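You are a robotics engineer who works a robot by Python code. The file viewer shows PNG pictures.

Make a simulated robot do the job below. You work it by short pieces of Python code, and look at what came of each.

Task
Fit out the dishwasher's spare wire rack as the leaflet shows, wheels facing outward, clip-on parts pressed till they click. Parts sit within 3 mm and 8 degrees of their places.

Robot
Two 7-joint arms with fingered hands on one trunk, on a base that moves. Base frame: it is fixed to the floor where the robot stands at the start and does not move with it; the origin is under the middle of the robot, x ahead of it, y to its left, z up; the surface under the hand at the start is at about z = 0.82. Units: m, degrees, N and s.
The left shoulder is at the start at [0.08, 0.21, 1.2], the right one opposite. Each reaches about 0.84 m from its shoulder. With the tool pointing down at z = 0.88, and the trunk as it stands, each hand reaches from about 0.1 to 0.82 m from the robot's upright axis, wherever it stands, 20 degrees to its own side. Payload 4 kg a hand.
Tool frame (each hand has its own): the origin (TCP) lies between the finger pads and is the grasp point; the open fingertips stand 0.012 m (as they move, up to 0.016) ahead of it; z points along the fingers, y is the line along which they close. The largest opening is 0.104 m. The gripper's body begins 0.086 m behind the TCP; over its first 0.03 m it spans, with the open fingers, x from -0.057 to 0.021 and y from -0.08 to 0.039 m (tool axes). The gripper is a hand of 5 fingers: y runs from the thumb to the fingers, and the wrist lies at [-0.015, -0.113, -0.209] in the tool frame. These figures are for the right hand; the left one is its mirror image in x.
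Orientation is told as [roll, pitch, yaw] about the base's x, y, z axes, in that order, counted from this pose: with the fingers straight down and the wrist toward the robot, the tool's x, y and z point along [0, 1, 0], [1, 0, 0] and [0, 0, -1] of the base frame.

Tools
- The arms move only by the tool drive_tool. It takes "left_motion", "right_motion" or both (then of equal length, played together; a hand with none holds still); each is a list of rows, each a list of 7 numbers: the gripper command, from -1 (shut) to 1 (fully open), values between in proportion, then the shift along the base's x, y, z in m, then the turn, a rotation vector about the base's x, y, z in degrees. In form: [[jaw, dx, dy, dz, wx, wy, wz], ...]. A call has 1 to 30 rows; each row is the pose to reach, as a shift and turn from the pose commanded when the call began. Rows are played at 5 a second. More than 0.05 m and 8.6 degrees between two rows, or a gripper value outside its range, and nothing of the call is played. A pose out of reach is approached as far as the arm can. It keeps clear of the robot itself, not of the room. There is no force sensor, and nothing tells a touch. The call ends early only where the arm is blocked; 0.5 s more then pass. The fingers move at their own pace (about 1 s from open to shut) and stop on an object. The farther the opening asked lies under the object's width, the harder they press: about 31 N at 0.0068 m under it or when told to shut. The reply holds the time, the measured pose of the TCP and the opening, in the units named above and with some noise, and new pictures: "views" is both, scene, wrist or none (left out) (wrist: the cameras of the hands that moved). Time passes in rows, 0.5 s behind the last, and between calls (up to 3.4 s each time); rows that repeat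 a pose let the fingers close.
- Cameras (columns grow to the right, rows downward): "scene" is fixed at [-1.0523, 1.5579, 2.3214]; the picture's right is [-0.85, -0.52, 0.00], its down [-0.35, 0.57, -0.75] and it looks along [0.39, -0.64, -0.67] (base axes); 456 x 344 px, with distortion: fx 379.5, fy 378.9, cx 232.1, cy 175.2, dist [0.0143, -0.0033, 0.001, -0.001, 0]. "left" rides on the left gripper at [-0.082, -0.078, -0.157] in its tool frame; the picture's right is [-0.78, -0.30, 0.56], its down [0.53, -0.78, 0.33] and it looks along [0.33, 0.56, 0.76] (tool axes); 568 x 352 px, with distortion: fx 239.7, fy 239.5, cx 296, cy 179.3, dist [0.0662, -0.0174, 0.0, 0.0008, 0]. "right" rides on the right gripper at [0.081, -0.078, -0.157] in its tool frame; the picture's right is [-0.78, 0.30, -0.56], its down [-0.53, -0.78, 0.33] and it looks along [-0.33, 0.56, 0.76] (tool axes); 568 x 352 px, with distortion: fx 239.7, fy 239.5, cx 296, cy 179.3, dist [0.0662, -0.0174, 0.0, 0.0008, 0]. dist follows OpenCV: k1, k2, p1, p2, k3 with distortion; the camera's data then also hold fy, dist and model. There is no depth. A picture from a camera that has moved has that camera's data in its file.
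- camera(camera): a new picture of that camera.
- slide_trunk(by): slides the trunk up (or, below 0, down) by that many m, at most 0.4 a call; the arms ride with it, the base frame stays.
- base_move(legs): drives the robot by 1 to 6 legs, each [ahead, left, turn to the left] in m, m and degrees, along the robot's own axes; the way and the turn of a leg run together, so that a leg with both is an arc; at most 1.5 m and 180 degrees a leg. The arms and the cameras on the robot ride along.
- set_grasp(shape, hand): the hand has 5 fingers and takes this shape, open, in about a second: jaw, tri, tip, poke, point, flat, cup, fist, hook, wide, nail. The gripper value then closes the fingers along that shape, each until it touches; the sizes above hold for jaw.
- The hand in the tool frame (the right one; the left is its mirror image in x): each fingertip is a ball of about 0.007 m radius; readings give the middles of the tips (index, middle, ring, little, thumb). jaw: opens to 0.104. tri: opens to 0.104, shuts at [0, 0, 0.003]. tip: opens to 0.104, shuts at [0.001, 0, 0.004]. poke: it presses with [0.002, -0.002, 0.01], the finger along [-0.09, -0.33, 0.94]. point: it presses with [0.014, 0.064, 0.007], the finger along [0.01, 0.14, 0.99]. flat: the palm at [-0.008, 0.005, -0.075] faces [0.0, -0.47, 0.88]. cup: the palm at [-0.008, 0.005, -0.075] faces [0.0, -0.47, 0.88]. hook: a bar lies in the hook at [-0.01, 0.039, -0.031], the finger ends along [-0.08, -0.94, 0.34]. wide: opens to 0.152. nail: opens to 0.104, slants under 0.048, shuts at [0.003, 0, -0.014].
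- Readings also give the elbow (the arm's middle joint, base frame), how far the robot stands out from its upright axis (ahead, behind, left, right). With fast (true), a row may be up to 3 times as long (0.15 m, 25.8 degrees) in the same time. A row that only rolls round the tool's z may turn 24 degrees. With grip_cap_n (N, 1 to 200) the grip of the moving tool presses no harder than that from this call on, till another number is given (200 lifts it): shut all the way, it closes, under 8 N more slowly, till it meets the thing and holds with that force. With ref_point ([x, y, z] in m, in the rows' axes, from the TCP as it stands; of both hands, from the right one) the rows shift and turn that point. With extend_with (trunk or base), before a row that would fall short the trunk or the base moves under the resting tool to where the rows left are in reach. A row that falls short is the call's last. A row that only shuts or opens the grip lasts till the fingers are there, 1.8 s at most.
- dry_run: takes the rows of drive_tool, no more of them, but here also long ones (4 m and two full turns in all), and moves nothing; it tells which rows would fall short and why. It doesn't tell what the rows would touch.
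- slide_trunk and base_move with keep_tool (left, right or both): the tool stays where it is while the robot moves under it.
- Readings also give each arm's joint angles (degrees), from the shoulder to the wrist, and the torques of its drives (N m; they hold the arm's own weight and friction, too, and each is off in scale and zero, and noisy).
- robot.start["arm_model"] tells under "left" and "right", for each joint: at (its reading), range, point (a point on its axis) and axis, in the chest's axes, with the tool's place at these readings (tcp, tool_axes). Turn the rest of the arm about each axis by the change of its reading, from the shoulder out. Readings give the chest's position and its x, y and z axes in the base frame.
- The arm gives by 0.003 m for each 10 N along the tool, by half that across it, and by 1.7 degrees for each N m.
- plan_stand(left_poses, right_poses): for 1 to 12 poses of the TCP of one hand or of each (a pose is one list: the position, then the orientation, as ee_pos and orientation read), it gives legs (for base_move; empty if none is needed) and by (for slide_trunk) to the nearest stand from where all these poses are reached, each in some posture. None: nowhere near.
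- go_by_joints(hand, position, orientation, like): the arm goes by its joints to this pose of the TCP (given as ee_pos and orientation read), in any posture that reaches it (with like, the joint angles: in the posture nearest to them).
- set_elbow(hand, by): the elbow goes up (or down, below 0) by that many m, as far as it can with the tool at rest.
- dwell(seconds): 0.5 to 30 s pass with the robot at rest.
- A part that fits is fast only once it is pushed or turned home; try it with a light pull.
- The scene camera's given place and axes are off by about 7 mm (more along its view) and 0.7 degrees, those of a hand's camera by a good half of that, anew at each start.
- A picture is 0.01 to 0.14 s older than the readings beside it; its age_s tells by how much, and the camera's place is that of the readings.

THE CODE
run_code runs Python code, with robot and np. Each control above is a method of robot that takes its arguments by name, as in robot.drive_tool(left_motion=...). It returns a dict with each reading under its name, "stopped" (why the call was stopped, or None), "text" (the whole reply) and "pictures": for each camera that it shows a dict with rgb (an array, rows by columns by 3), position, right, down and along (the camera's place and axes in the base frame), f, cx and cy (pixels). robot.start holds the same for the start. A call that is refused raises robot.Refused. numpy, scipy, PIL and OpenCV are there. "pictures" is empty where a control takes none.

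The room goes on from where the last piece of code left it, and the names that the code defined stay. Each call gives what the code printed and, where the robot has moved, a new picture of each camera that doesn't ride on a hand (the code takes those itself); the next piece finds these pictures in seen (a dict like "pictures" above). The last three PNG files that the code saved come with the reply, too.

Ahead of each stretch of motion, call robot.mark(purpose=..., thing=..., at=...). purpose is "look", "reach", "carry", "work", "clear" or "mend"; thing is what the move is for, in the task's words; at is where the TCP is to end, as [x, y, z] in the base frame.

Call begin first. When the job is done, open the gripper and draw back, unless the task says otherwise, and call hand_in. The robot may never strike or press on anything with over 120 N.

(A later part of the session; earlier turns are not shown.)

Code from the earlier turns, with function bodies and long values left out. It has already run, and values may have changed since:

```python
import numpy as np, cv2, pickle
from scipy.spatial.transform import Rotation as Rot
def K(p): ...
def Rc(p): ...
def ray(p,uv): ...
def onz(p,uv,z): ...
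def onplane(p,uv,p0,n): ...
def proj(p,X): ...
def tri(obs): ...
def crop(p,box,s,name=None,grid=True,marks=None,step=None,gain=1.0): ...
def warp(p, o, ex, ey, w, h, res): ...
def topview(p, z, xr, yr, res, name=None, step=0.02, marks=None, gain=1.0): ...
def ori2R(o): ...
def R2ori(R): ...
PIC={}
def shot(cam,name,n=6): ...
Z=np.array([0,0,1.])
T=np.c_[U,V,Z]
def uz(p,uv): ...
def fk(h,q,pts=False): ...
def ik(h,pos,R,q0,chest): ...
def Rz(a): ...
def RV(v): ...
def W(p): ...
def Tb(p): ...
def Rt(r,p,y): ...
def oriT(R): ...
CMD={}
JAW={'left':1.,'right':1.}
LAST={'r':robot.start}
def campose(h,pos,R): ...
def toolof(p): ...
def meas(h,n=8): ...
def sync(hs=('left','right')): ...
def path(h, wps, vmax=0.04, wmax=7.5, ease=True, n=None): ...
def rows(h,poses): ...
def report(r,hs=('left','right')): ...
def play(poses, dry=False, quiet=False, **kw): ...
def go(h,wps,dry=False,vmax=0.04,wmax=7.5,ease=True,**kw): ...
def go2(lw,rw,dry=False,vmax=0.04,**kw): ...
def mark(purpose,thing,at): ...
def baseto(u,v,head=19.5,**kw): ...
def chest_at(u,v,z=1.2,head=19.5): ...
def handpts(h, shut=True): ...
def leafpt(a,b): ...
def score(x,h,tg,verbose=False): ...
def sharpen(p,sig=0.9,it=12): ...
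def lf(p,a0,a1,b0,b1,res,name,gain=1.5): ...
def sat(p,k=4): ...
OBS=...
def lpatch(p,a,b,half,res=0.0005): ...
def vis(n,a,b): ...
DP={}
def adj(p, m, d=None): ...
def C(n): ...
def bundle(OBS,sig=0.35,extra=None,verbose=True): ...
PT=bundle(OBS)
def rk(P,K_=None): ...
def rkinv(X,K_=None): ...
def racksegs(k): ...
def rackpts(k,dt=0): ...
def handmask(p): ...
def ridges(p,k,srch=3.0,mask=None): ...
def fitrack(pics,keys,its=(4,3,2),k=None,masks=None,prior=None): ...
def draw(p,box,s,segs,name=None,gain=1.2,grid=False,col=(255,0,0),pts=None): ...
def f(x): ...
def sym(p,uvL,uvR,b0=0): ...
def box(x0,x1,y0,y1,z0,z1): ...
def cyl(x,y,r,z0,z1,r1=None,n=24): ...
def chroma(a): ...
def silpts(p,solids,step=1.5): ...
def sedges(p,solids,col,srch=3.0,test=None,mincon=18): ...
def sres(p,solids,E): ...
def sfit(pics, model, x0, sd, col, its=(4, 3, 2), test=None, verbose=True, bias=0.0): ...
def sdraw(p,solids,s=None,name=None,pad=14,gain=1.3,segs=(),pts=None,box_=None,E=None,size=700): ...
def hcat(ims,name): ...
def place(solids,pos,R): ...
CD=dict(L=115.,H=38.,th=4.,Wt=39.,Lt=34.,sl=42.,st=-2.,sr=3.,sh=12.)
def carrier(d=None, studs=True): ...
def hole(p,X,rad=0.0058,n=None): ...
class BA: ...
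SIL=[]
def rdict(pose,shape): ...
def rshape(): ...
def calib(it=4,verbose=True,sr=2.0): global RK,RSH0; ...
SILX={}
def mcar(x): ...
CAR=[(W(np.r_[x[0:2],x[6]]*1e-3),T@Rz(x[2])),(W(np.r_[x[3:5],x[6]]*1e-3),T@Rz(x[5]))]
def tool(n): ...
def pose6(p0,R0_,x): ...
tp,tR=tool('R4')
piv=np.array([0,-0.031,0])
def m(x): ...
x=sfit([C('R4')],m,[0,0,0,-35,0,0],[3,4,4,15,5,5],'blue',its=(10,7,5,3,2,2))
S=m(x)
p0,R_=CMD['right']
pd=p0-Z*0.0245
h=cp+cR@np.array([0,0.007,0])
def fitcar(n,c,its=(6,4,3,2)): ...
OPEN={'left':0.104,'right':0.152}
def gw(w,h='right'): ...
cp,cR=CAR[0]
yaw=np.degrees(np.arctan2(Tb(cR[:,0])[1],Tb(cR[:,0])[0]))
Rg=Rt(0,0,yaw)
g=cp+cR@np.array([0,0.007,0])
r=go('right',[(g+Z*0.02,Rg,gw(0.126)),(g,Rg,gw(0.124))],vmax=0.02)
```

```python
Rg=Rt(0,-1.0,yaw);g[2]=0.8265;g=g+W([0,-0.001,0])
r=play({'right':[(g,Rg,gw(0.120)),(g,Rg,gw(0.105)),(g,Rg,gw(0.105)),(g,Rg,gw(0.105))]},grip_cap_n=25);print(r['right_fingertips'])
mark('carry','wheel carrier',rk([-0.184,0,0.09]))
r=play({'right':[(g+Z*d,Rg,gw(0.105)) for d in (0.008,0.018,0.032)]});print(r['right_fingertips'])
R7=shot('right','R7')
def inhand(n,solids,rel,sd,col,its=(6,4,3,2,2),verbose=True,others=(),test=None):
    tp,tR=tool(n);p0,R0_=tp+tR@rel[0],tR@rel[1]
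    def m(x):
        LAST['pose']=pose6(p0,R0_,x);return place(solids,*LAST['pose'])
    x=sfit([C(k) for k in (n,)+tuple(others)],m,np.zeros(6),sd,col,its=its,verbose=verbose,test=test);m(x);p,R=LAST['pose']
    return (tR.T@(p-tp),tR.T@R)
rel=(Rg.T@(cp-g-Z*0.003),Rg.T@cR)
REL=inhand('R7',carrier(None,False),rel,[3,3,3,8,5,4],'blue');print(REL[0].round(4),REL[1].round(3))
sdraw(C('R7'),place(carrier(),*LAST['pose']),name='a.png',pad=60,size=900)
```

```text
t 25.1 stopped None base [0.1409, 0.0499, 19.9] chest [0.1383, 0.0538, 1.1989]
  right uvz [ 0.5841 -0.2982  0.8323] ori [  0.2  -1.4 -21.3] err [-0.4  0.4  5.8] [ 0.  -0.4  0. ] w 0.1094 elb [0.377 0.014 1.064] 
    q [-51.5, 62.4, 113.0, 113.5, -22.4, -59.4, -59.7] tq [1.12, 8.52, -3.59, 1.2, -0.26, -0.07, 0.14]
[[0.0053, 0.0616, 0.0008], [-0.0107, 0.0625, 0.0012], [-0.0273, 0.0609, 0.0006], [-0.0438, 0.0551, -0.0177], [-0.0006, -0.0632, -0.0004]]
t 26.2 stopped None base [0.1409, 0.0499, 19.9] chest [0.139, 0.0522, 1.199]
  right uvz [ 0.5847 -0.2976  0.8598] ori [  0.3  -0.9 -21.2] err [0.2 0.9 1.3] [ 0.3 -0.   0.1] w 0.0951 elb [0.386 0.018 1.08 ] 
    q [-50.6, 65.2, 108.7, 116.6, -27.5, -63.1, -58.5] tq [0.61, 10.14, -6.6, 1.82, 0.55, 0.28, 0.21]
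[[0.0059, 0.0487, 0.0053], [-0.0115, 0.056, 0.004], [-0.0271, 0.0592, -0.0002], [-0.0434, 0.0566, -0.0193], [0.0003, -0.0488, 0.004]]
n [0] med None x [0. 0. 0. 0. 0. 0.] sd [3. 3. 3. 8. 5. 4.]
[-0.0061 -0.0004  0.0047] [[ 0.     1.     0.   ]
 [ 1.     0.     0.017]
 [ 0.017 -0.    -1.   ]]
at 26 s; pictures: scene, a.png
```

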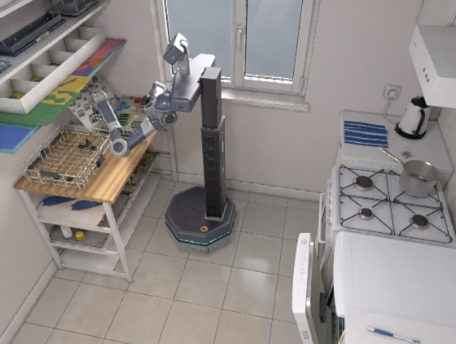

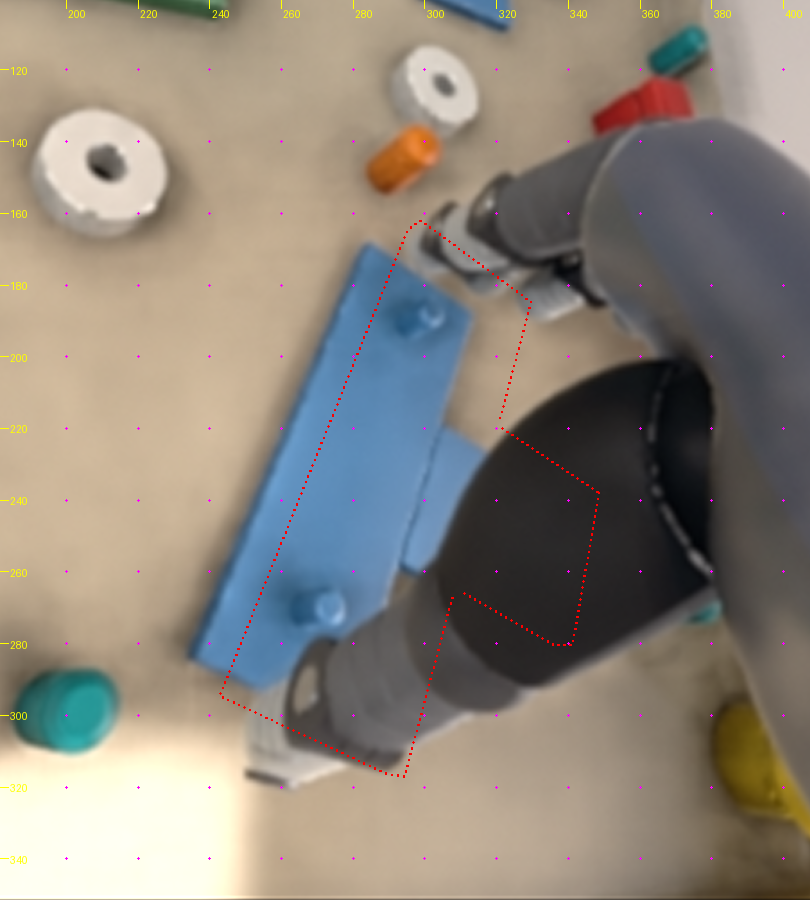

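```python
c0=CAR[0]
CAR[0]=fitcar('R7',CAR[0])
for nm,ob in [('near',[('R2',(219.7,257.7)),('R3',(250,250.5)),('R1',(234,266.3))]),('far',[('R2',(260.5,177.7)),('R3',(292,152.5)),('R1',(268.3,232.2))])]:
    X,e=tri([(C(n),uv) for n,uv in ob]);x=SILX['car'][0];print(nm,((X-W(np.r_[x[0:2],x[6]]*1e-3))@(T@Rz(x[2]))*1e3).round(1),e)
CD.update(sl=40.,st=0.,sh=11.,sr=3.4)
ims=[]
for n,c in [('R3',(W(np.r_[x[0:2],x[6]]*1e-3),T@Rz(x[2]))),('R6',c0),('R7',CAR[0])]:
    ims.append(sdraw(C(n),place(carrier()[2:3],*c),pad=8,size=460,gain=1.6))
hcat(ims,'a.png')
```

```text
n [166] med 0.2 x [ 6.68 -4.66  1.31 -0.73] sd [0.11 0.17 0.1  0.28]
near [-41.7   1.4  19.2] [[-0.2, 0.0], [0.6, -0.9], [-0.2, 0.3]]
far [40.9 -0.9 12.1] [[0.1, -0.1], [0.1, 0.2], [-0.1, -0.1]]
at 26 s; pictures: a.png
```

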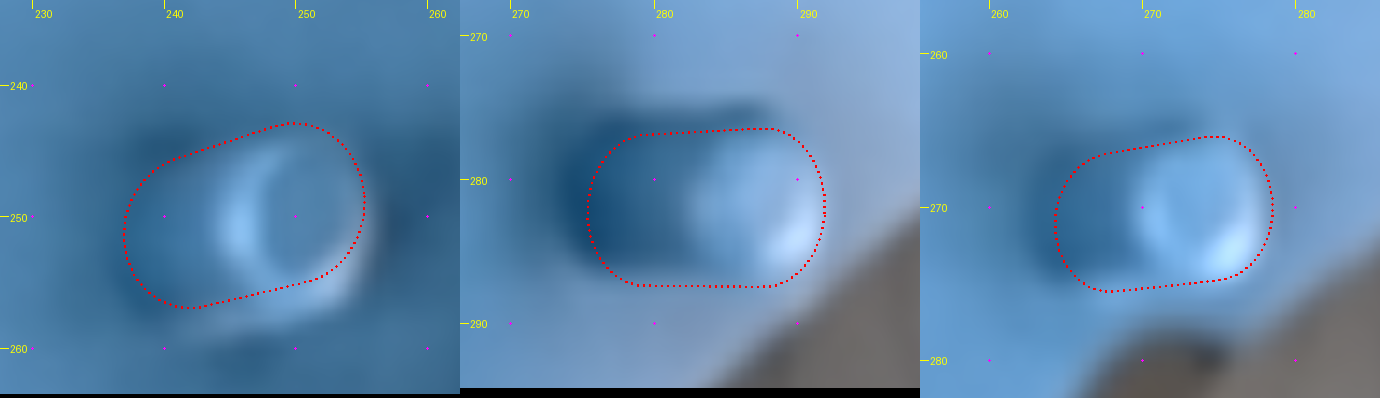

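```python
CD.update(sl=40.,st=0.,sh=11.,sr=3.8)
def yawof(R): v=Tb(R[:,0]);return np.degrees(np.arctan2(v[1],v[0]))
cp,cR=CAR[0];Rg=Rt(0,-0.5,yawof(cR)+1.4)
g=cp+Rg@np.array([0.0013,0.0,0]);g[2]=0.8375
mark('reach','wheel carrier',g)
r=go('right',[(g+Z*0.012,Rg,gw(0.099)),(g,Rg,gw(0.098))],vmax=0.012);print(r['right_fingertips'])
R8=shot('right','R8');sdraw(C('R8'),place(carrier(),*CAR[0]),name='a.png',pad=40,size=800)
```

```text
t 27.5 stopped None base [0.1409, 0.0499, 19.9] chest [0.1388, 0.0523, 1.1988]
  right uvz [ 0.5885 -0.3058  0.8392] ori [  0.3  -0.5 -18.7] err [-0.6  1.7  1.7] [ 0.3 -0.1 -0.1] w 0.0994 elb [0.395 0.003 1.063] 
    q [-47.5, 62.4, 109.7, 113.0, -23.8, -64.1, -62.3] tq [0.16, 8.69, -4.44, 1.65, 0.31, 0.1, 0.2]
[[0.006, 0.0556, 0.0041], [-0.0119, 0.0569, 0.0028], [-0.0274, 0.057, -0.0004], [-0.0436, 0.056, -0.0183], [-0.0002, -0.0577, 0.0018]]
at 28 s; pictures: scene, a.png
```

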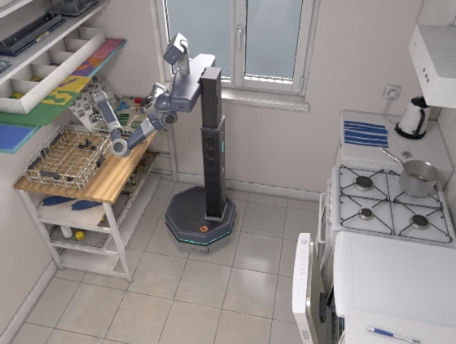

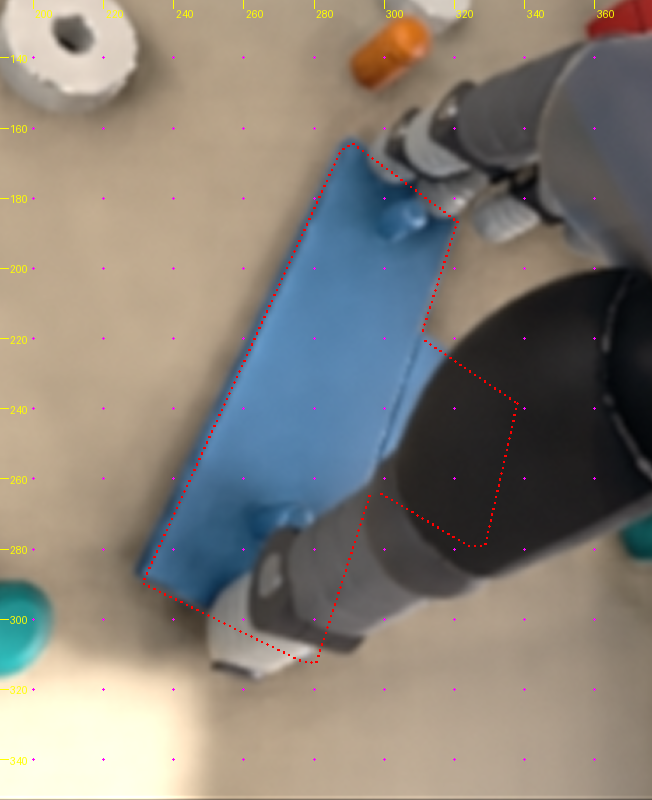

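```python
g=g+W([0,-0.0005,0])
r=play({'right':[(g,Rg,gw(0.074))]*4},grip_cap_n=20);print(r['right_fingertips'])
R8b=shot('right','R8b');sdraw(C('R8b'),place(carrier(),*CAR[0]),name='a.png',pad=40,size=800)
```

```text
t 28.8 stopped None base [0.1408, 0.0499, 19.9] chest [0.1362, 0.0531, 1.2]
  right uvz [ 0.587  -0.3074  0.844 ] ori [  0.3   0.  -18.6] err [-2.1  0.6  6.5] [0.4 0.4 0. ] w 0.0887 elb [3.950e-01 1.000e-03 1.068e+00] 
    q [-46.8, 62.8, 108.9, 113.0, -25.2, -65.0, -61.9] tq [0.98, 8.08, -2.72, -0.11, 0.09, 0.16, 0.08]
[[0.0058, 0.0394, 0.0067], [-0.0108, 0.0427, 0.0041], [-0.0272, 0.0489, -0.0001], [-0.0439, 0.0495, -0.0163], [-0.0001, -0.036, 0.0058]]
at 29 s; pictures: scene, a.png
```

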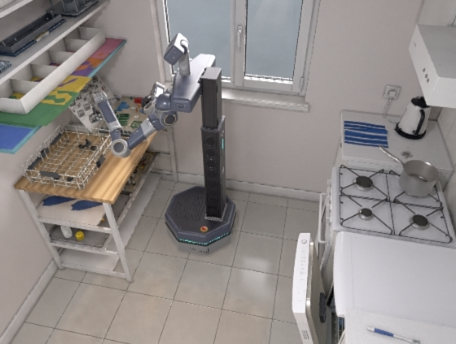

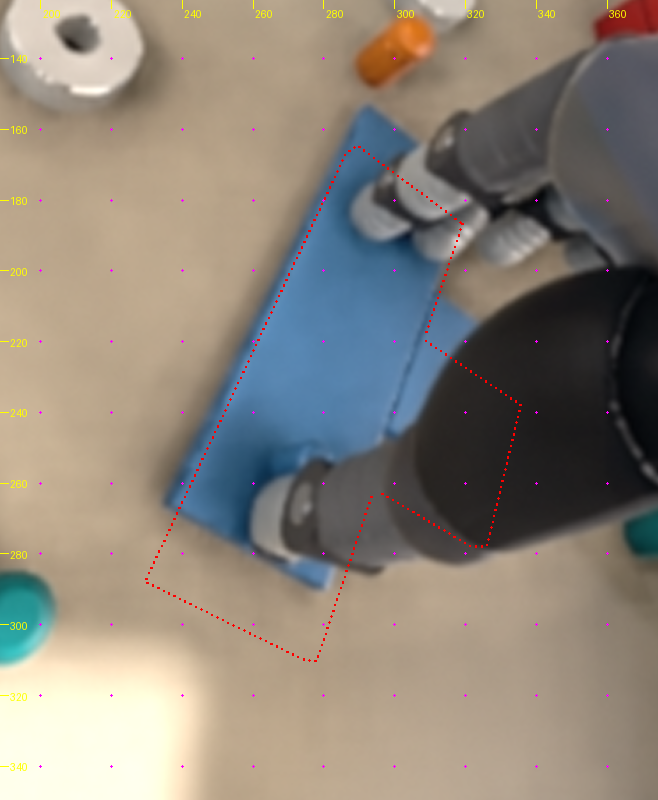

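```python
p0,R_=CMD['right']
cp,cR=CAR[0];CAR[0]=(cp+cR[:,0]*0.013,cR);CAR[0]=fitcar('R8b',CAR[0],its=(8,5,3,2));cp,cR=CAR[0];print(Tb(cp),yawof(cR))
g=cp+cR@np.array([0.046,0,0]);Rg=Rt(0,0,yawof(cR)-90)
wps=[(p0+Z*0.03,R_,gw(0.076)),(np.r_[g[:2],0.885],Rg,gw(0.10))]
go('right',wps+[(np.r_[g[:2],0.815],Rg,gw(0.1))],dry=True)
mark('mend','wheel carrier',np.r_[g[:2],0.815])
r=go('right',wps,vmax=0.02)
r=robot.set_grasp(shape='nail',hand='right');JAW['right']=1.;OPEN['right']=0.104
R9=shot('right','R9');CAR[0]=fitcar('R9',CAR[0]);print(Tb(CAR[0][0]),yawof(CAR[0][1]))
draw(C('R9'),(0,0,568,352),2.2,[],'a.png',pts=np.concatenate(place(carrier(None,False),*CAR[0])))
```

```text
n [144] med 0.28 x [ 1.26  2.36 -0.74  0.68] sd [0.11 0.16 0.11 0.3 ]
[ 0.60212583 -0.31080219  0.82477548] -20.74573627887208
every row is in reach
right fingertips at the last pose, as now bent (base frame): [[0.722, -0.132, 0.809], [0.705, -0.135, 0.811], [0.689, -0.141, 0.815], [0.673, -0.142, 0.831], [0.718, -0.057, 0.81]]
t 32.3 stopped None base [0.1409, 0.0499, 19.9] chest [0.1394, 0.0515, 1.196]
  right uvz [ 0.6447 -0.3265  0.8878] ori [   0.5   -0.2 -111.1] err [-0.5  0.6  2.8] [-0.4 -0.4 -0.4] w 0.0972 elb [ 0.448 -0.013  1.14 ] 
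    q [-37.2, 78.8, 96.4, 75.1, -117.7, -71.6, 81.3] tq [1.01, 13.77, -7.46, 0.64, -1.05, 0.0, 0.21]
n [62] med 0.2 x [ 1.62  0.22 -0.39 -0.74] sd [0.6  0.27 0.3  0.52]
[ 0.60374897 -0.31058088  0.82403356] -21.131391120763478
at 34 s; pictures: scene, a.png
```

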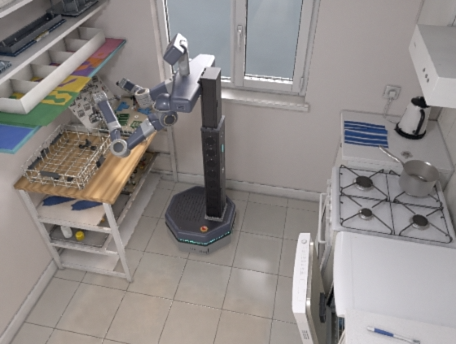

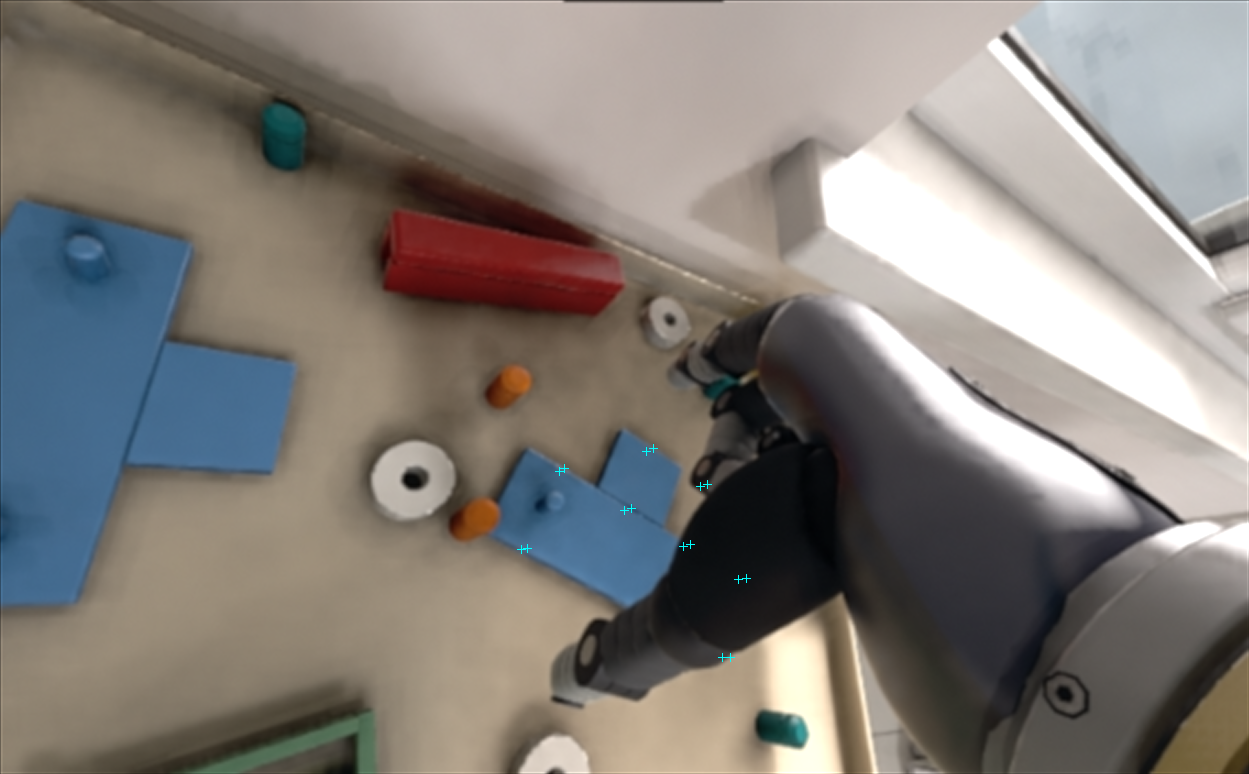

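```python
cp,cR=CAR[0];CAR[0]=fitcar('R9',(cp+cR[:,0]*0.015,cR),its=(8,5,3,2))
PT['w4']=tri([(C('R0'),(252.6,216.2)),(C('R9'),(304.3,145))])[0];OBS['w4']={}
for k,ns in [('w2',['R3','R4','R5','R6','R7','R8']),('w3',['R5','R7','R9']),('w4',['R0','R9'])]:
    for n in ns:
        uv=hole(C(n),PT[k],0.0062)
        if uv is not None: OBS[k][n]=uv;print(k,n,(np.array(uv)-proj(C(n),PT[k])).round(1),end='; ')
print()
x=SILX['car'][0]
def mcar2(x):
    d=dict(CD);return place(carrier(d,False),W(np.r_[x[0:2],x[3]]*1e-3),T@Rz(x[2]))
SIL[0]=('car',['R0','R1','R2','R3','L0','L4'],mcar,'blue')
SIL.append(('car',['R9'],lambda x:mcar(x)[2:],'blue'))
b=calib(sr=3.5,verbose=False);b=calib();b.show('car')
for k in ['w1','w2','w3','w4','sA1','sB1','tA1']: print(k,(Tb(PT[k])*1e3).round(1))
CAR[0]=fitcar('R9',CAR[0]);print(Tb(CAR[0][0]),yawof(CAR[0][1]))
for a,b_ in [((274,216),(375,102.5)),((268,218),(354.5,119)),((298,220),(368,63))]:
    X,e=tri([(C('R0'),a),(C('R9'),b_)]);print('sill',Tb(X).round(3),e)
sdraw(C('R9'),place(carrier(),*CAR[0]),name='a.png',pad=50,size=900)
```

```text
n [156] med 0.29 x [ 2.54 -1.    0.16 -0.2 ] sd [0.21 0.12 0.19 0.37]
w2 R3 [0.4 1.1]; w2 R4 [-1.2  0.6]; w2 R5 [-0.4 -0.6]; w2 R6 [ 0.  -0.2]; w2 R7 [0.2 1.4]; w2 R8 [0.3 0.3]; w3 R5 [-0.2 -0.3]; w3 R7 [0.4 1.5]; w3 R9 [ 0.8 -0.3]; w4 R0 [0.  0.3]; w4 R9 [-0.1 -0.5]; 
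mleft [-4.09 -4.13  3.53  0.    0.31 -0.08] +- [0.64 0.76 0.95 0.06 0.06 0.06]
mright [ 0.19  1.27  1.28  0.27  0.3  -0.47] +- [0.81 0.64 0.84 0.08 0.08 0.08]
rs [ 818.61   75.09   39.96    5.39  176.34  218.22  111.88  176.12  217.97
   59.7   173.68  215.13 -128.35] +- [1.24 0.12 0.06 0.4  0.32 0.35 0.36 0.34 0.33 0.28 0.37 0.33 0.63]
r0 [825.77 301.36   1.19] +- [0.82 0.72 0.07]
pose noise {'L0': 0.4, 'R0': 1.1, 'R1': 0.9, 'L4': 1.2, 'R2': 1.2, 'R3': 0.7, 'R4': 0.8, 'R5': 0.8, 'R6': 0.4, 'R7': 1.0, 'R8': 0.2, 'R9': 1.7, 'L1': 1.6, 'L2': 0.7, 'L3': 0.4}
car [ 580.44 -304.37  -21.9   810.33 -346.54  -85.84  825.17  114.9    38.63
    5.45   38.36   35.12] +- [0.49 0.48 0.12 0.63 0.53 0.12 1.17 0.34 0.19 0.28 0.22 0.14]
w1 [ 820.8 -141.7  833.9]
w2 [ 646.6 -233.9  833.9]
w3 [ 712.2 -333.6  832.8]
w4 [ 594.3 -444.9  831.8]
sA1 [ 758.7 -138.9  840.8]
sB1 [ 619.5 -114.2  840.7]
tA1 [558.5 -27.5 889.4]
n [157] med 0.28 x [ 0.41  0.58 -0.02 -0.6 ] sd [0.21 0.12 0.18 0.37]
[ 0.6206817  -0.31641202  0.82323997] -20.99001280466359
sill [ 0.576 -0.45   0.927] [[0.6, -0.2], [-0.1, 1.3]]
sill [ 0.576 -0.449  0.9  ] [[-0.2, 0.1], [0.0, -0.4]]
sill [ 0.577 -0.506  0.927] [[-0.2, 0.1], [0.0, -0.5]]
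at 34 s; pictures: a.png
```

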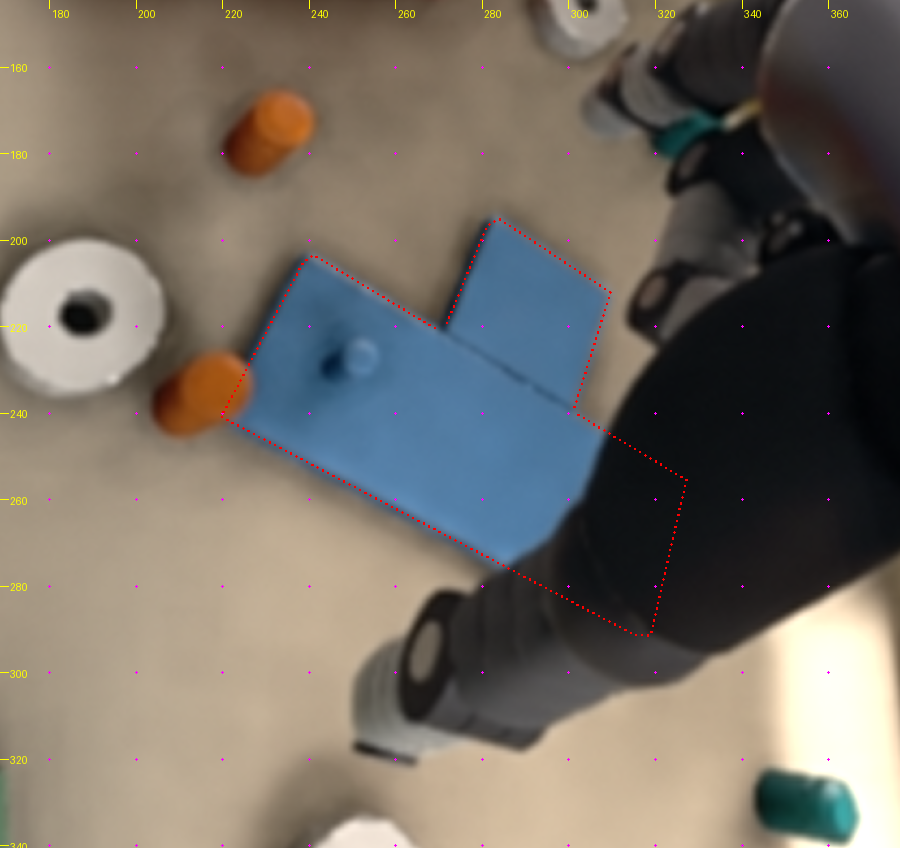

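```python
def capm(r=5.6,h=22.,ch=1.2): return [np.r_[cyl(0,0,r,ch*0.5,h-ch),cyl(0,0,r-ch,h,h)[:24],cyl(0,0,r-ch*0.5,0,0)[:24]]*1e-3]
caps0={'o1':('L0',(518,223.5),['L0','L4']),'o2':('R1',(123,64),['R1','L0','L1','L4']),'o3':('R1',(277.5,204),['R0','R1','R2','R9','L0']),'o4':('R1',(302.5,217),['R0','R1','R2','R9']),
't1':('R1',(202,259),['R0','R1','R2','R5','R9','L4']),'t2':('R1',(278.5,136.5),['R0','R1','R2','L0','L4']),'t3':('R1',(341,197.5),['R0','R1','R2','R9']),'t4':('R0',(238,230),['R0','R9','R8b'])}
CAP={}
for k,(n,uv,ns) in caps0.items():
    X=Tb(onz(C(n),uv,0.835))*1e3
    m=lambda x:place(capm(x[3],x[4]),W(x[:3]*1e-3),np.eye(3))
    print(k,end=' ');x=sfit([C(a) for a in ns],m,[X[0],X[1],823,5.6,22],[8,8,1.5,1,3],'orange' if k[0]=='o' else 'teal',its=(5,3,2,2));CAP[k]=x
print(((W(CAP['o3'][:3]*1e-3)-CAR[0][0])@CAR[0][1]*1e3).round(1))
x=CAP['o3'];a=sdraw(C('R9'),m(x),size=450);x=CAP['t1'];b_=sdraw(C('R5'),m(x),size=450);c_=sdraw(C('R9'),m(CAP['t3']),size=450);hcat([a,b_,c_],'a.png')
```

```text
o1 n [7, 24] med 0.12 x [492.86  -5.56 822.5    5.98  22.48] sd [0.33 0.44 1.17 0.28 1.61]
o2 n [26, 17, 19, 21] med 0.3 x [736.32   7.09 823.28   5.1   23.35] sd [0.25 0.18 0.7  0.16 0.86]
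o3 n [16, 20, 37, 0, 27] med 0.14 x [ 676.29 -315.65  823.12    5.29   23.42] sd [0.32 0.26 0.57 0.12 0.58]
o4 n [16, 20, 34, 39] med 0.22 x [ 683.2  -377.53  821.78    5.83   22.19] sd [0.14 0.16 0.4  0.12 0.61]
t1 n [20, 25, 48, 51, 42, 33] med 0.21 x [ 534.29 -242.38  821.43    6.27   22.02] sd [0.05 0.06 0.31 0.04 0.41]
t2 n [18, 19, 29, 22, 21] med 0.18 x [ 815.1  -259.25  822.75    5.64   22.52] sd [0.35 0.18 0.42 0.14 0.65]
t3 n [16, 19, 30, 56] med 0.24 x [ 781.44 -458.91  822.07    6.23   22.89] sd [0.11 0.31 0.46 0.09 0.4 ]
t4 n [15, 23, 33] med 0.33 x [ 558.91 -412.13  822.12    5.16   17.86] sd [0.15 0.35 0.44 0.15 0.64]
[51.6 20.6 -0.1]
at 34 s; pictures: a.png
```

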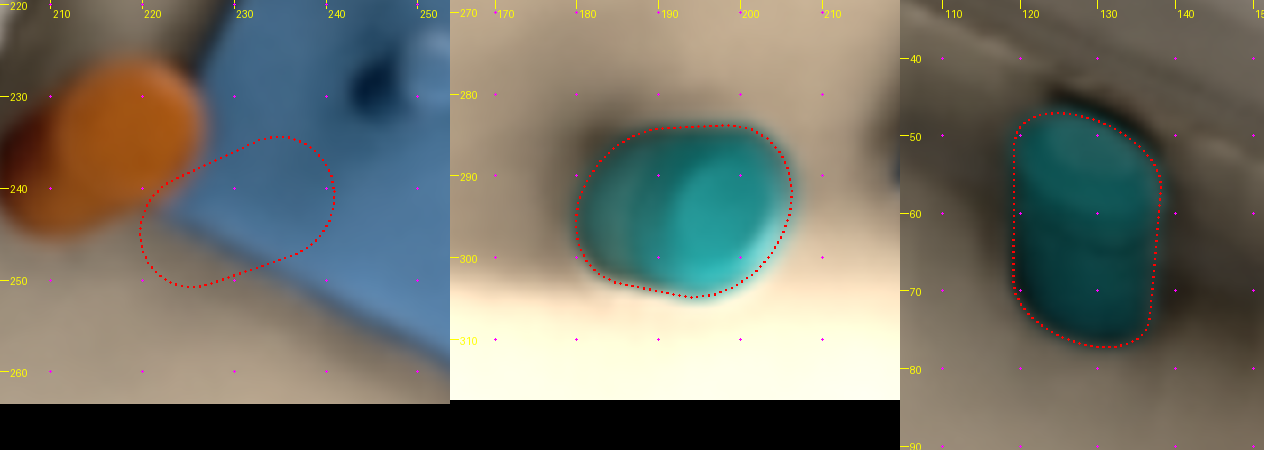

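```python
cp,cR=CAR[0];Rg=Rt(0,0,yawof(cR)-90);g=cp+cR@np.array([0.040,0,0])-Rg@np.array([0.0015,0,0]);g[2]=0.8135
mark('reach','wheel carrier',g)
r=go('right',[(g+Z*0.035,Rg,gw(0.048)),(g+Z*0.012,Rg,gw(0.048)),(g,Rg,gw(0.048))],vmax=0.014);print(r['right_fingertips'])
R10=shot('right','R10');a=sdraw(C('R10'),place(carrier(),*CAR[0]),pad=40,size=700)
r=play({'right':[(g+Z*0.0005,Rg,-1)]*4},grip_cap_n=7);print(r['right_fingertips'])
R11=shot('right','R11');hcat([a,sdraw(C('R11'),place(carrier(),*CAR[0]),pad=40,size=700)],'a.png')
```

```text
t 36.3 stopped None base [0.1409, 0.0499, 19.9] chest [0.1391, 0.0531, 1.1983]
  right uvz [ 0.6549 -0.3317  0.8175] ori [   0.5   -0.3 -110.8] err [-1.7 -1.5  4. ] [-0.5 -0.4  0.2] w 0.0458 elb [ 0.452 -0.037  1.101] 
    q [-33.0, 70.7, 98.7, 65.2, -114.4, -68.6, 88.5] tq [0.53, 12.16, -2.95, -0.01, 0.37, -0.13, 0.13]
[[0.0013, 0.0306, -0.0137], [-0.0093, -0.0043, -0.0467], [-0.0244, -0.0065, -0.0561], [-0.0365, -0.0082, -0.0616], [-0.0004, -0.0283, -0.015]]
t 37.6 stopped None base [0.1409, 0.05, 19.9] chest [0.14, 0.0531, 1.1981]
  right uvz [ 0.6567 -0.3299  0.817 ] ori [   0.4    0.  -111. ] err [0.1 0.3 3. ] [-0.1 -0.4 -0. ] w 0.0369 elb [ 0.454 -0.035  1.101] 
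    q [-33.1, 70.7, 98.7, 65.2, -114.3, -68.7, 88.5] tq [0.36, 13.15, -4.51, 0.92, -0.24, -0.11, 0.08]
[[0.0021, 0.0245, -0.0155], [-0.0084, -0.003, -0.0508], [-0.0246, -0.0067, -0.0598], [-0.036, -0.008, -0.0651], [0.0012, -0.0266, -0.0147]]
at 38 s; pictures: scene, a.png
```

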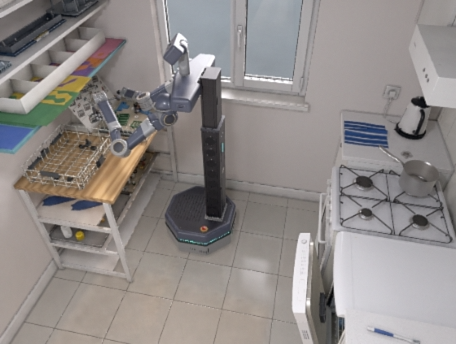

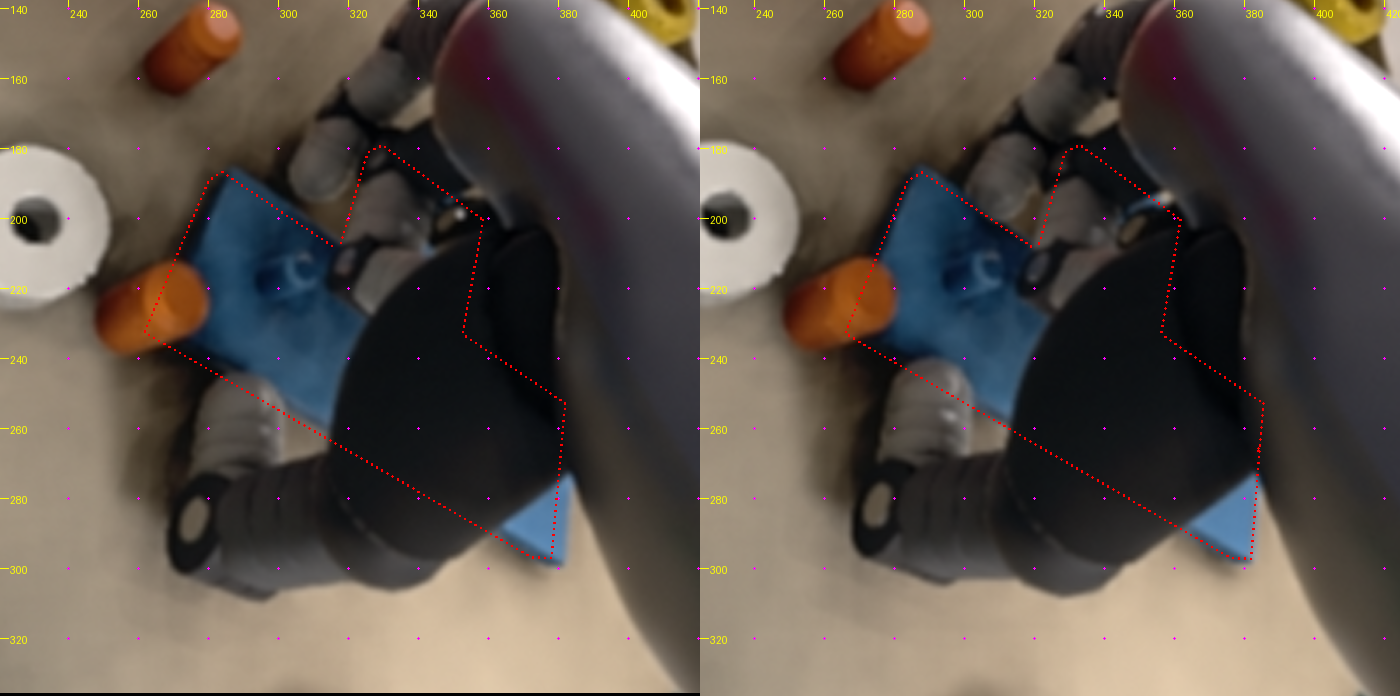

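```python
def arc(g,Rg,dirl,rad=0.097,top=80):
    return [(g+Z*(rad*np.sin(a)+0.003*min(1,a*8))-dirl*rad*(1-np.cos(a))*0.9,Rg,-1) for a in np.radians([4,10,18,28,40,53,66,top])]
def Rhs(h,yaw,down=0):
    # handshake pose: tool z horizontal at yaw (table frame), camera side up
    z=T@Rz(yaw)@np.array([np.cos(np.radians(down)),0,-np.sin(np.radians(down))]);up=Z-z*(z@Z);up/=np.linalg.norm(up);x=up if h=='right' else -up
    return np.c_[x,np.cross(z,x),z]
A=arc(g,Rg,cR[:,0]);HO=W([0.60,-0.22,1.02]);RA=Rt(0,0,-100)
RB=Rhs('left',-100);pre=HO-Z*0.036-RB[:,2]*0.085
save=CMD['right'];CMD['right']=A[-1][:2];JAW['right']=-1
A2=path('right',[(A[-1][0]+Z*0.04,Rg,-1),(HO,RA,-1)],vmax=0.022,ease=True);CMD['right']=save
AA=A+A2;BB=path('left',[(W([0.60,0.02,1.03]),Rt(-45,0,-30),-0.6),(pre,RB,gw(0.04,'left'))],n=len(AA))
print(len(AA),oriT(RB));play({'right':AA,'left':BB},dry=True)
```

```text
16 [-90.   0. -10.]
every row is in reach
left fingertips at the last pose, as now bent (base frame): [[0.634, 0.074, 0.992], [0.634, 0.074, 0.975], [0.634, 0.079, 0.959], [0.633, 0.091, 0.944], [0.614, 0.072, 0.986]]
right fingertips at the last pose, as now bent (base frame): [[0.645, -0.031, 1.036], [0.629, -0.005, 1.072], [0.613, -0.004, 1.08], [0.601, -0.005, 1.085], [0.635, 0.019, 1.036]]
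at 38 s; pictures: scene
```

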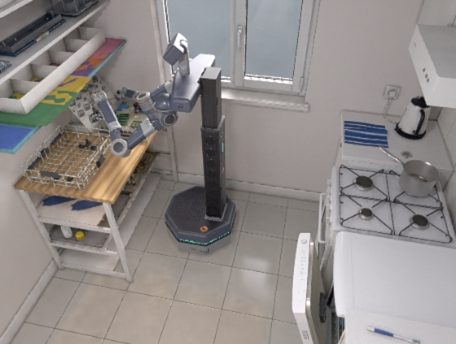

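```python
mark('carry','wheel carrier',HO)
r=play({'right':AA[:8],'left':BB[:8]});print(r['right_fingertips'])
R12=shot('right','R12');L5=shot('left','L5')
hcat([crop(R12,(200,120,440,352),3,gain=1.4,grid=False),crop(L5,(200,0,480,232),3,gain=1.2,grid=False)],'a.png')
```

```text
t 40.4 stopped None base [0.1409, 0.0499, 19.9] chest [0.1398, 0.0517, 1.2014]
  right uvz [ 0.5882 -0.3036  0.9111] ori [ 3.000e-01  1.000e-01 -1.109e+02] err [-1.1  0.8 -0.9] [-0.  -0.3  0.1] w 0.0135 elb [0.409 0.026 1.152] 
    q [-48.2, 80.4, 97.0, 90.9, -116.1, -70.9, 75.7] tq [0.79, 12.28, -7.32, 0.59, -0.95, -0.02, 0.19]
  left uvz [0.5977 0.0199 1.0325] ori [-44.9  -0.3 -30.2] err [-2.3 -0.1  2.5] [-0.1 -0.3 -0.2] w 0.0203 elb [0.38  0.35  0.982] 
    q [36.7, 46.2, -50.5, 100.8, 76.9, -79.7, 25.4] tq [-1.89, 11.62, 3.6, 2.24, 0.54, 0.76, 0.01]
[[0.0029, 0.0109, -0.0139], [-0.0086, -0.0045, -0.0471], [-0.0253, -0.0069, -0.0552], [-0.0373, -0.0081, -0.0619], [0.0033, -0.0164, -0.0152]]
at 41 s; pictures: scene, a.png
```

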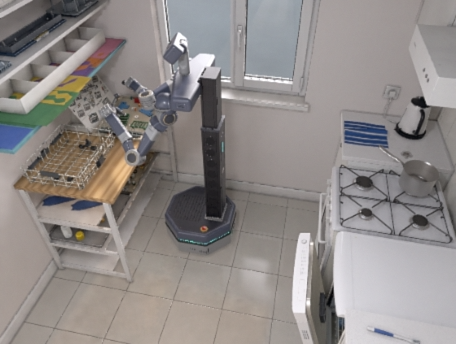

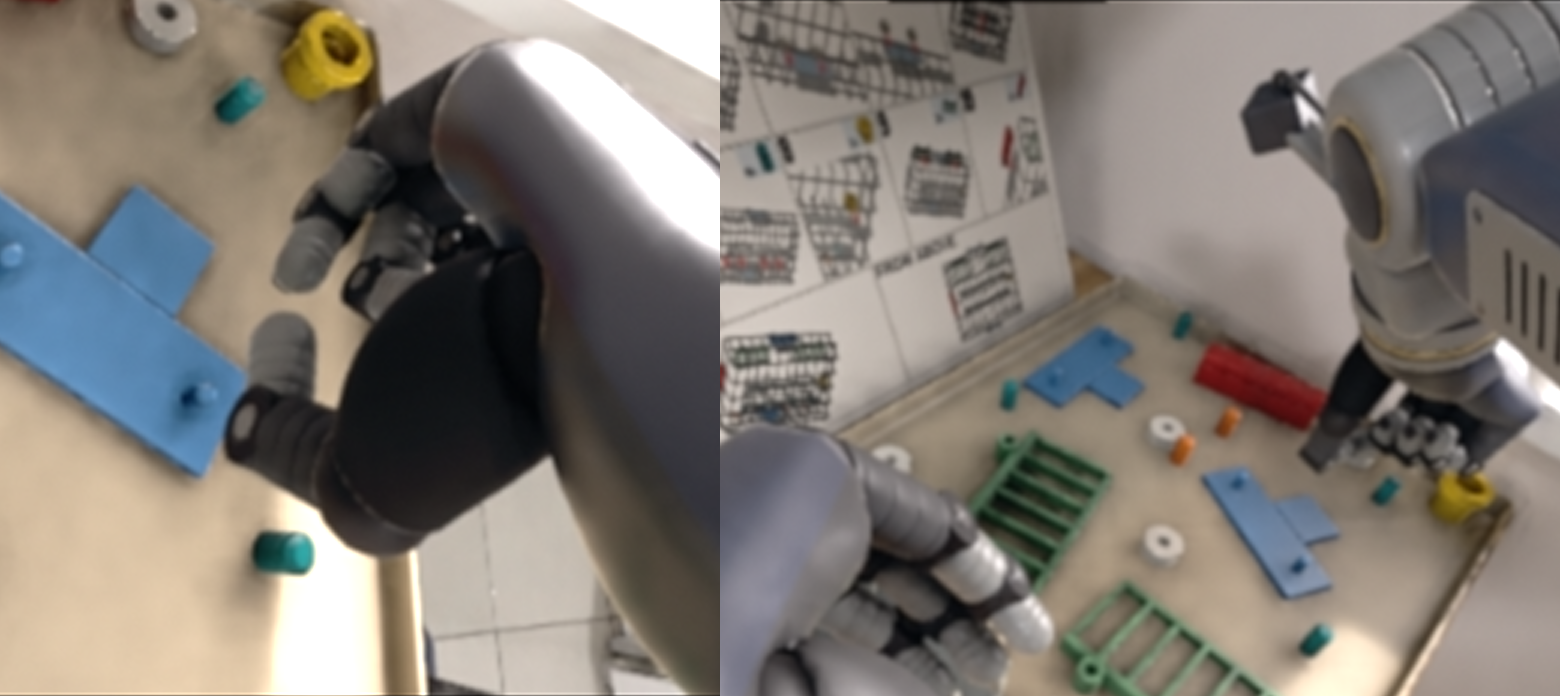

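```python
cp,cR=CAR[0]
def fitcar2(ns,c,its=(8,5,3,2)):
    cp,cR=c
    def m(x):
        LAST['pose']=(cp+W(np.r_[x[:2],x[3]]*1e-3),Rz(x[2])@cR);return place(carrier(None,False),*LAST['pose'])
    x=sfit([C(n) for n in ns],m,[0,0,0,0],[6,6,5,0.7],'blue',its=its);m(x);return LAST['pose']
cp[2]=0.825
CAR[0]=fitcar2(['R12','L5'],(cp,cR));cp,cR=CAR[0];print(Tb(cp),yawof(cR))
Rg=Rt(0,0,yawof(cR)-90);g=cp+cR@np.array([0.040,0,0])-Rg@np.array([0.0028,0,0]);g[2]=0.8195
mark('mend','wheel carrier',g)
r=go('right',[(g+Z*0.03,Rg,gw(0.019))],vmax=0.025);print(r['right_fingertips'])
R13=shot('right','R13');L6=shot('left','L6')
c=fitcar2(['R13'],CAR[0],its=(4,3,2));tp,tR=tool('R13');print('stud in tool',((c[0]+c[1]@np.array([0.04,0,0])-tp)@tR*1e3).round(1))
tips=tp+np.array(r['right_fingertips'])@tR.T
hcat([sdraw(C('R13'),place(carrier(),*c),pad=30,size=700,pts=tips),sdraw(C('L6'),place(carrier(),*c),pad=40,size=700,pts=tips)],'a.png')
```

```text
n [232, 54] med 0.34 x [-1.61e+01  6.01e+00 -6.34e+00 -1.00e-02] sd [0.11 0.1  0.1  0.3 ]
[ 0.60458452 -0.31040229  0.82498769] -27.329433344575143
t 42.2 stopped None base [0.1409, 0.0499, 19.9] chest [0.1402, 0.0528, 1.1978]
  right uvz [ 0.6375 -0.3285  0.8494] ori [   0.4   -0.2 -117.4] err [-0.1 -1.1 -0.1] [-0.4 -0.3 -0.1] w 0.0194 elb [ 0.452 -0.025  1.119] 
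    q [-35.0, 74.5, 98.0, 70.7, -115.7, -73.4, 89.6] tq [0.49, 14.23, -6.72, 1.42, -0.92, -0.05, 0.17]
[[0.0028, 0.0175, -0.013], [-0.0091, -0.0029, -0.0473], [-0.0253, -0.0069, -0.0552], [-0.0373, -0.0081, -0.0619], [0.0034, -0.0184, -0.0153]]
n [87] med 0.13 x [-1.06  1.92 -0.48  0.12] sd [0.29 0.26 0.35 0.48]
stud in tool [ 2.1 -1.4 23.5]
at 42 s; pictures: scene, a.png
```

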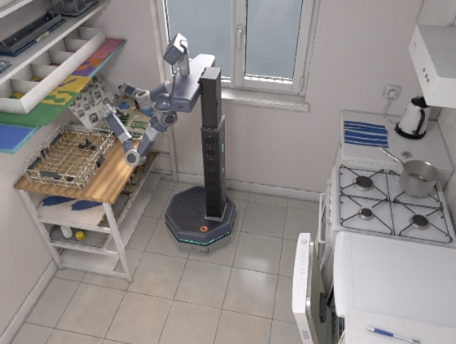

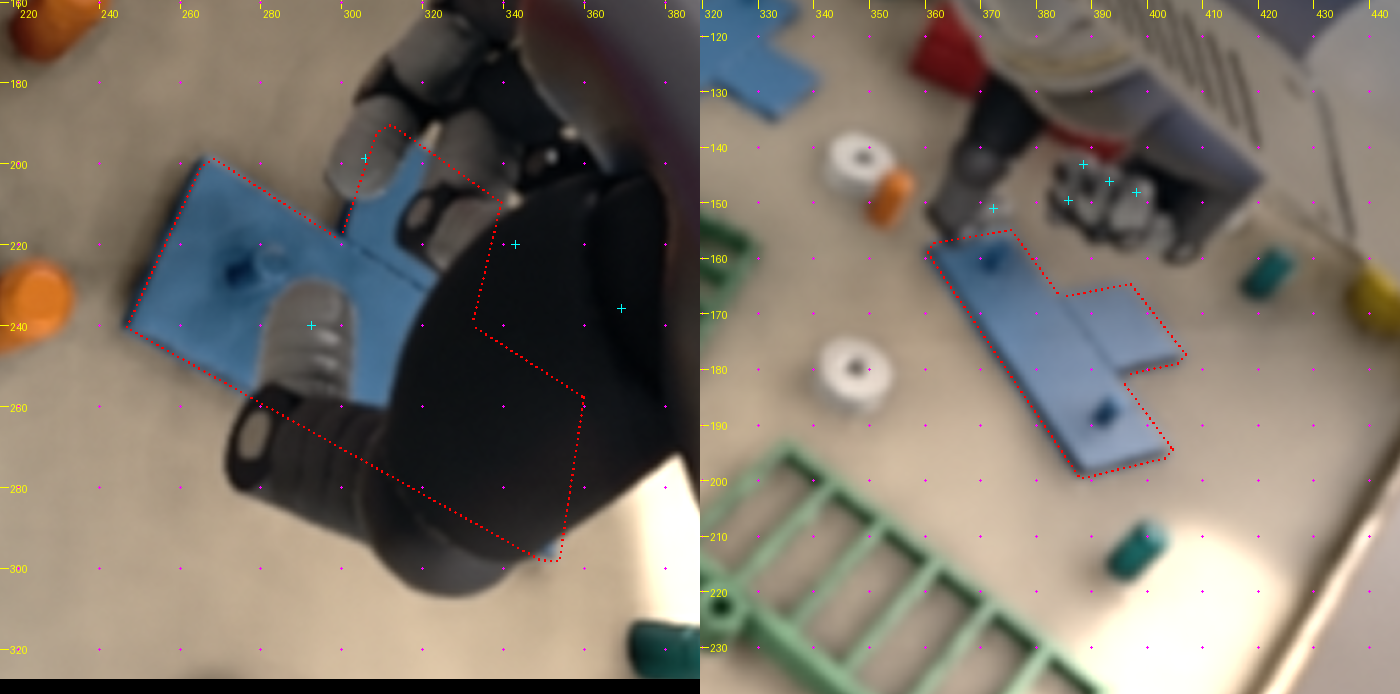

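```python
CAR[0]=c;cp,cR=c
g=g+Rg@np.array([-0.0009,-0.0008,0]);g[2]=0.8195
r=go('right',[(g,Rg,gw(0.019))],vmax=0.012)
r=play({'right':[(g+Z*0.0005,Rg,-1)]*2},grip_cap_n=14);print(r['right_fingertips'])
R14=shot('right','R14')
mark('carry','wheel carrier',HO)
A=[(g+Z*(0.097*np.sin(a)+0.003*min(1,a*8))-cR[:,0]*0.097*(1-np.cos(a))*0.9,Rg,-1) for a in np.radians([3,7,12,18])]
r=play({'right':A});print(r['right_fingertips'])
R15=shot('right','R15');L7=shot('left','L7')
hcat([crop(R14,(240,160,380,310),3.4,gain=1.6),crop(R15,(240,160,380,310),3.4,gain=1.6),crop(L7,(330,110,430,220),4.6,gain=1.4)],'a.png')
```

```text
t 43.3 stopped None base [0.1409, 0.0499, 19.9] chest [0.1391, 0.053, 1.1988]
  right uvz [ 0.6369 -0.3269  0.8235] ori [   0.5    0.  -117.4] err [-0.3 -0.5  4. ] [-0.2 -0.4 -0.1] w 0.02 elb [ 0.45  -0.031  1.11 ] 
    q [-34.4, 71.6, 99.8, 68.0, -114.8, -71.4, 92.6] tq [0.81, 12.4, -4.81, 0.58, -0.28, -0.19, 0.17]
t 44.2 stopped None base [0.1409, 0.0499, 19.9] chest [0.1391, 0.0527, 1.1987]
  right uvz [ 0.637  -0.3272  0.8228] ori [   0.6   -0.3 -117.6] err [-0.2 -0.9  2.8] [-0.5 -0.4 -0.3] w 0.0094 elb [ 0.453 -0.03   1.107] 
    q [-34.2, 71.6, 99.7, 67.8, -114.9, -71.5, 92.7] tq [0.41, 13.09, -4.5, 0.47, 0.16, -0.11, 0.07]
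[[0.0042, 0.0088, -0.0151], [-0.0095, -0.0036, -0.046], [-0.0253, -0.0069, -0.0552], [-0.0373, -0.0081, -0.0619], [0.0021, -0.0145, -0.0152]]
t 45.5 stopped None base [0.1409, 0.05, 19.9] chest [0.1404, 0.0532, 1.1986]
  right uvz [ 0.6333 -0.323   0.8524] ori [ 5.000e-01  1.000e-01 -1.173e+02] err [-0.1  1.3 -0.1] [-0.1 -0.5  0. ] w 0.0034 elb [ 0.447 -0.019  1.12 ] 
    q [-36.4, 74.4, 97.7, 72.3, -115.0, -73.7, 89.1] tq [1.07, 13.47, -7.16, 0.96, -1.1, -0.17, 0.24]
[[0.004, 0.0053, -0.013], [-0.009, -0.0029, -0.056], [-0.0251, -0.0068, -0.0632], [-0.036, -0.0065, -0.0692], [0.0014, -0.0122, -0.0158]]
at 46 s; pictures: scene, a.png
```

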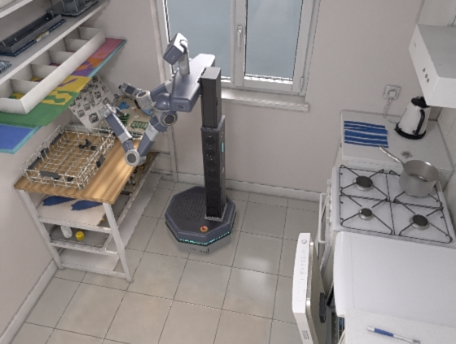

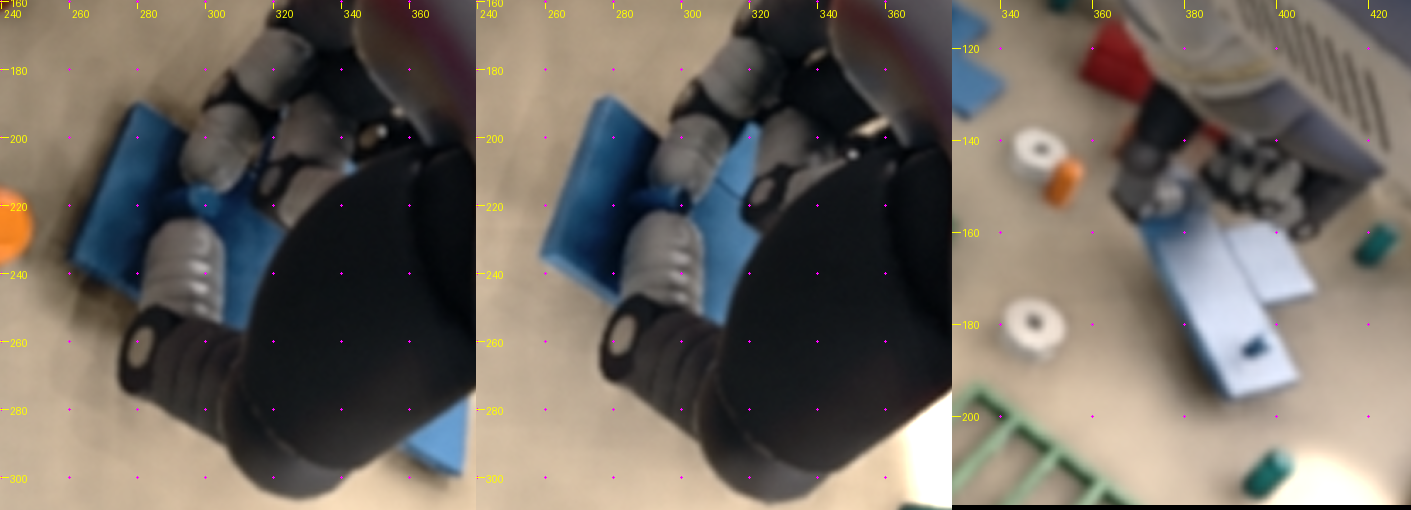

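```python
tp,tR=tool('R15')
R_=cR@RV([0,-17,0]);p_=tp+tR@np.array([0.003,-0.003,-0.01])-R_@np.array([0.04,0,0.009])
REL=inhand('R15',carrier(None,False),(tR.T@(p_-tp),tR.T@R_),[4,4,4,6,8,6],'blue',its=(8,5,3,2),others=['L7'])
p_,R_=LAST['pose'];print('stud base/top in tool',[(REL[0]+REL[1]@np.array([0.04,0,n]))*1e3 for n in (0.0027,0.0137)]);print('rot',Rot.from_matrix(cR.T@R_).as_rotvec(degrees=True).round(1),[s[:,2].min().round(4) for s in place(carrier(),p_,R_)])
tips=tp+np.array(r['right_fingertips'])@tR.T
hcat([sdraw(C('R15'),place(carrier(),p_,R_),box_=(250,170,340,260),size=700,pts=tips,gain=2),sdraw(C('L7'),place(carrier(),p_,R_),pad=14,size=700,pts=tips,gain=1.6)],'a.png')
```

```text
n [65, 20] med 0.13 x [-0.6  -3.96  1.64  4.62  7.    1.52] sd [0.82 1.18 1.32 1.33 0.68 0.96]
stud base/top in tool [array([ 5.12967784, -0.07447819, -0.70572057]), array([  3.33131379,   0.79339818, -11.52296039])]
rot [  4.3 -10.    2.2] [np.float64(0.8312), np.float64(0.8354), np.float64(0.8407), np.float64(0.8547)]
at 46 s; pictures: a.png
```

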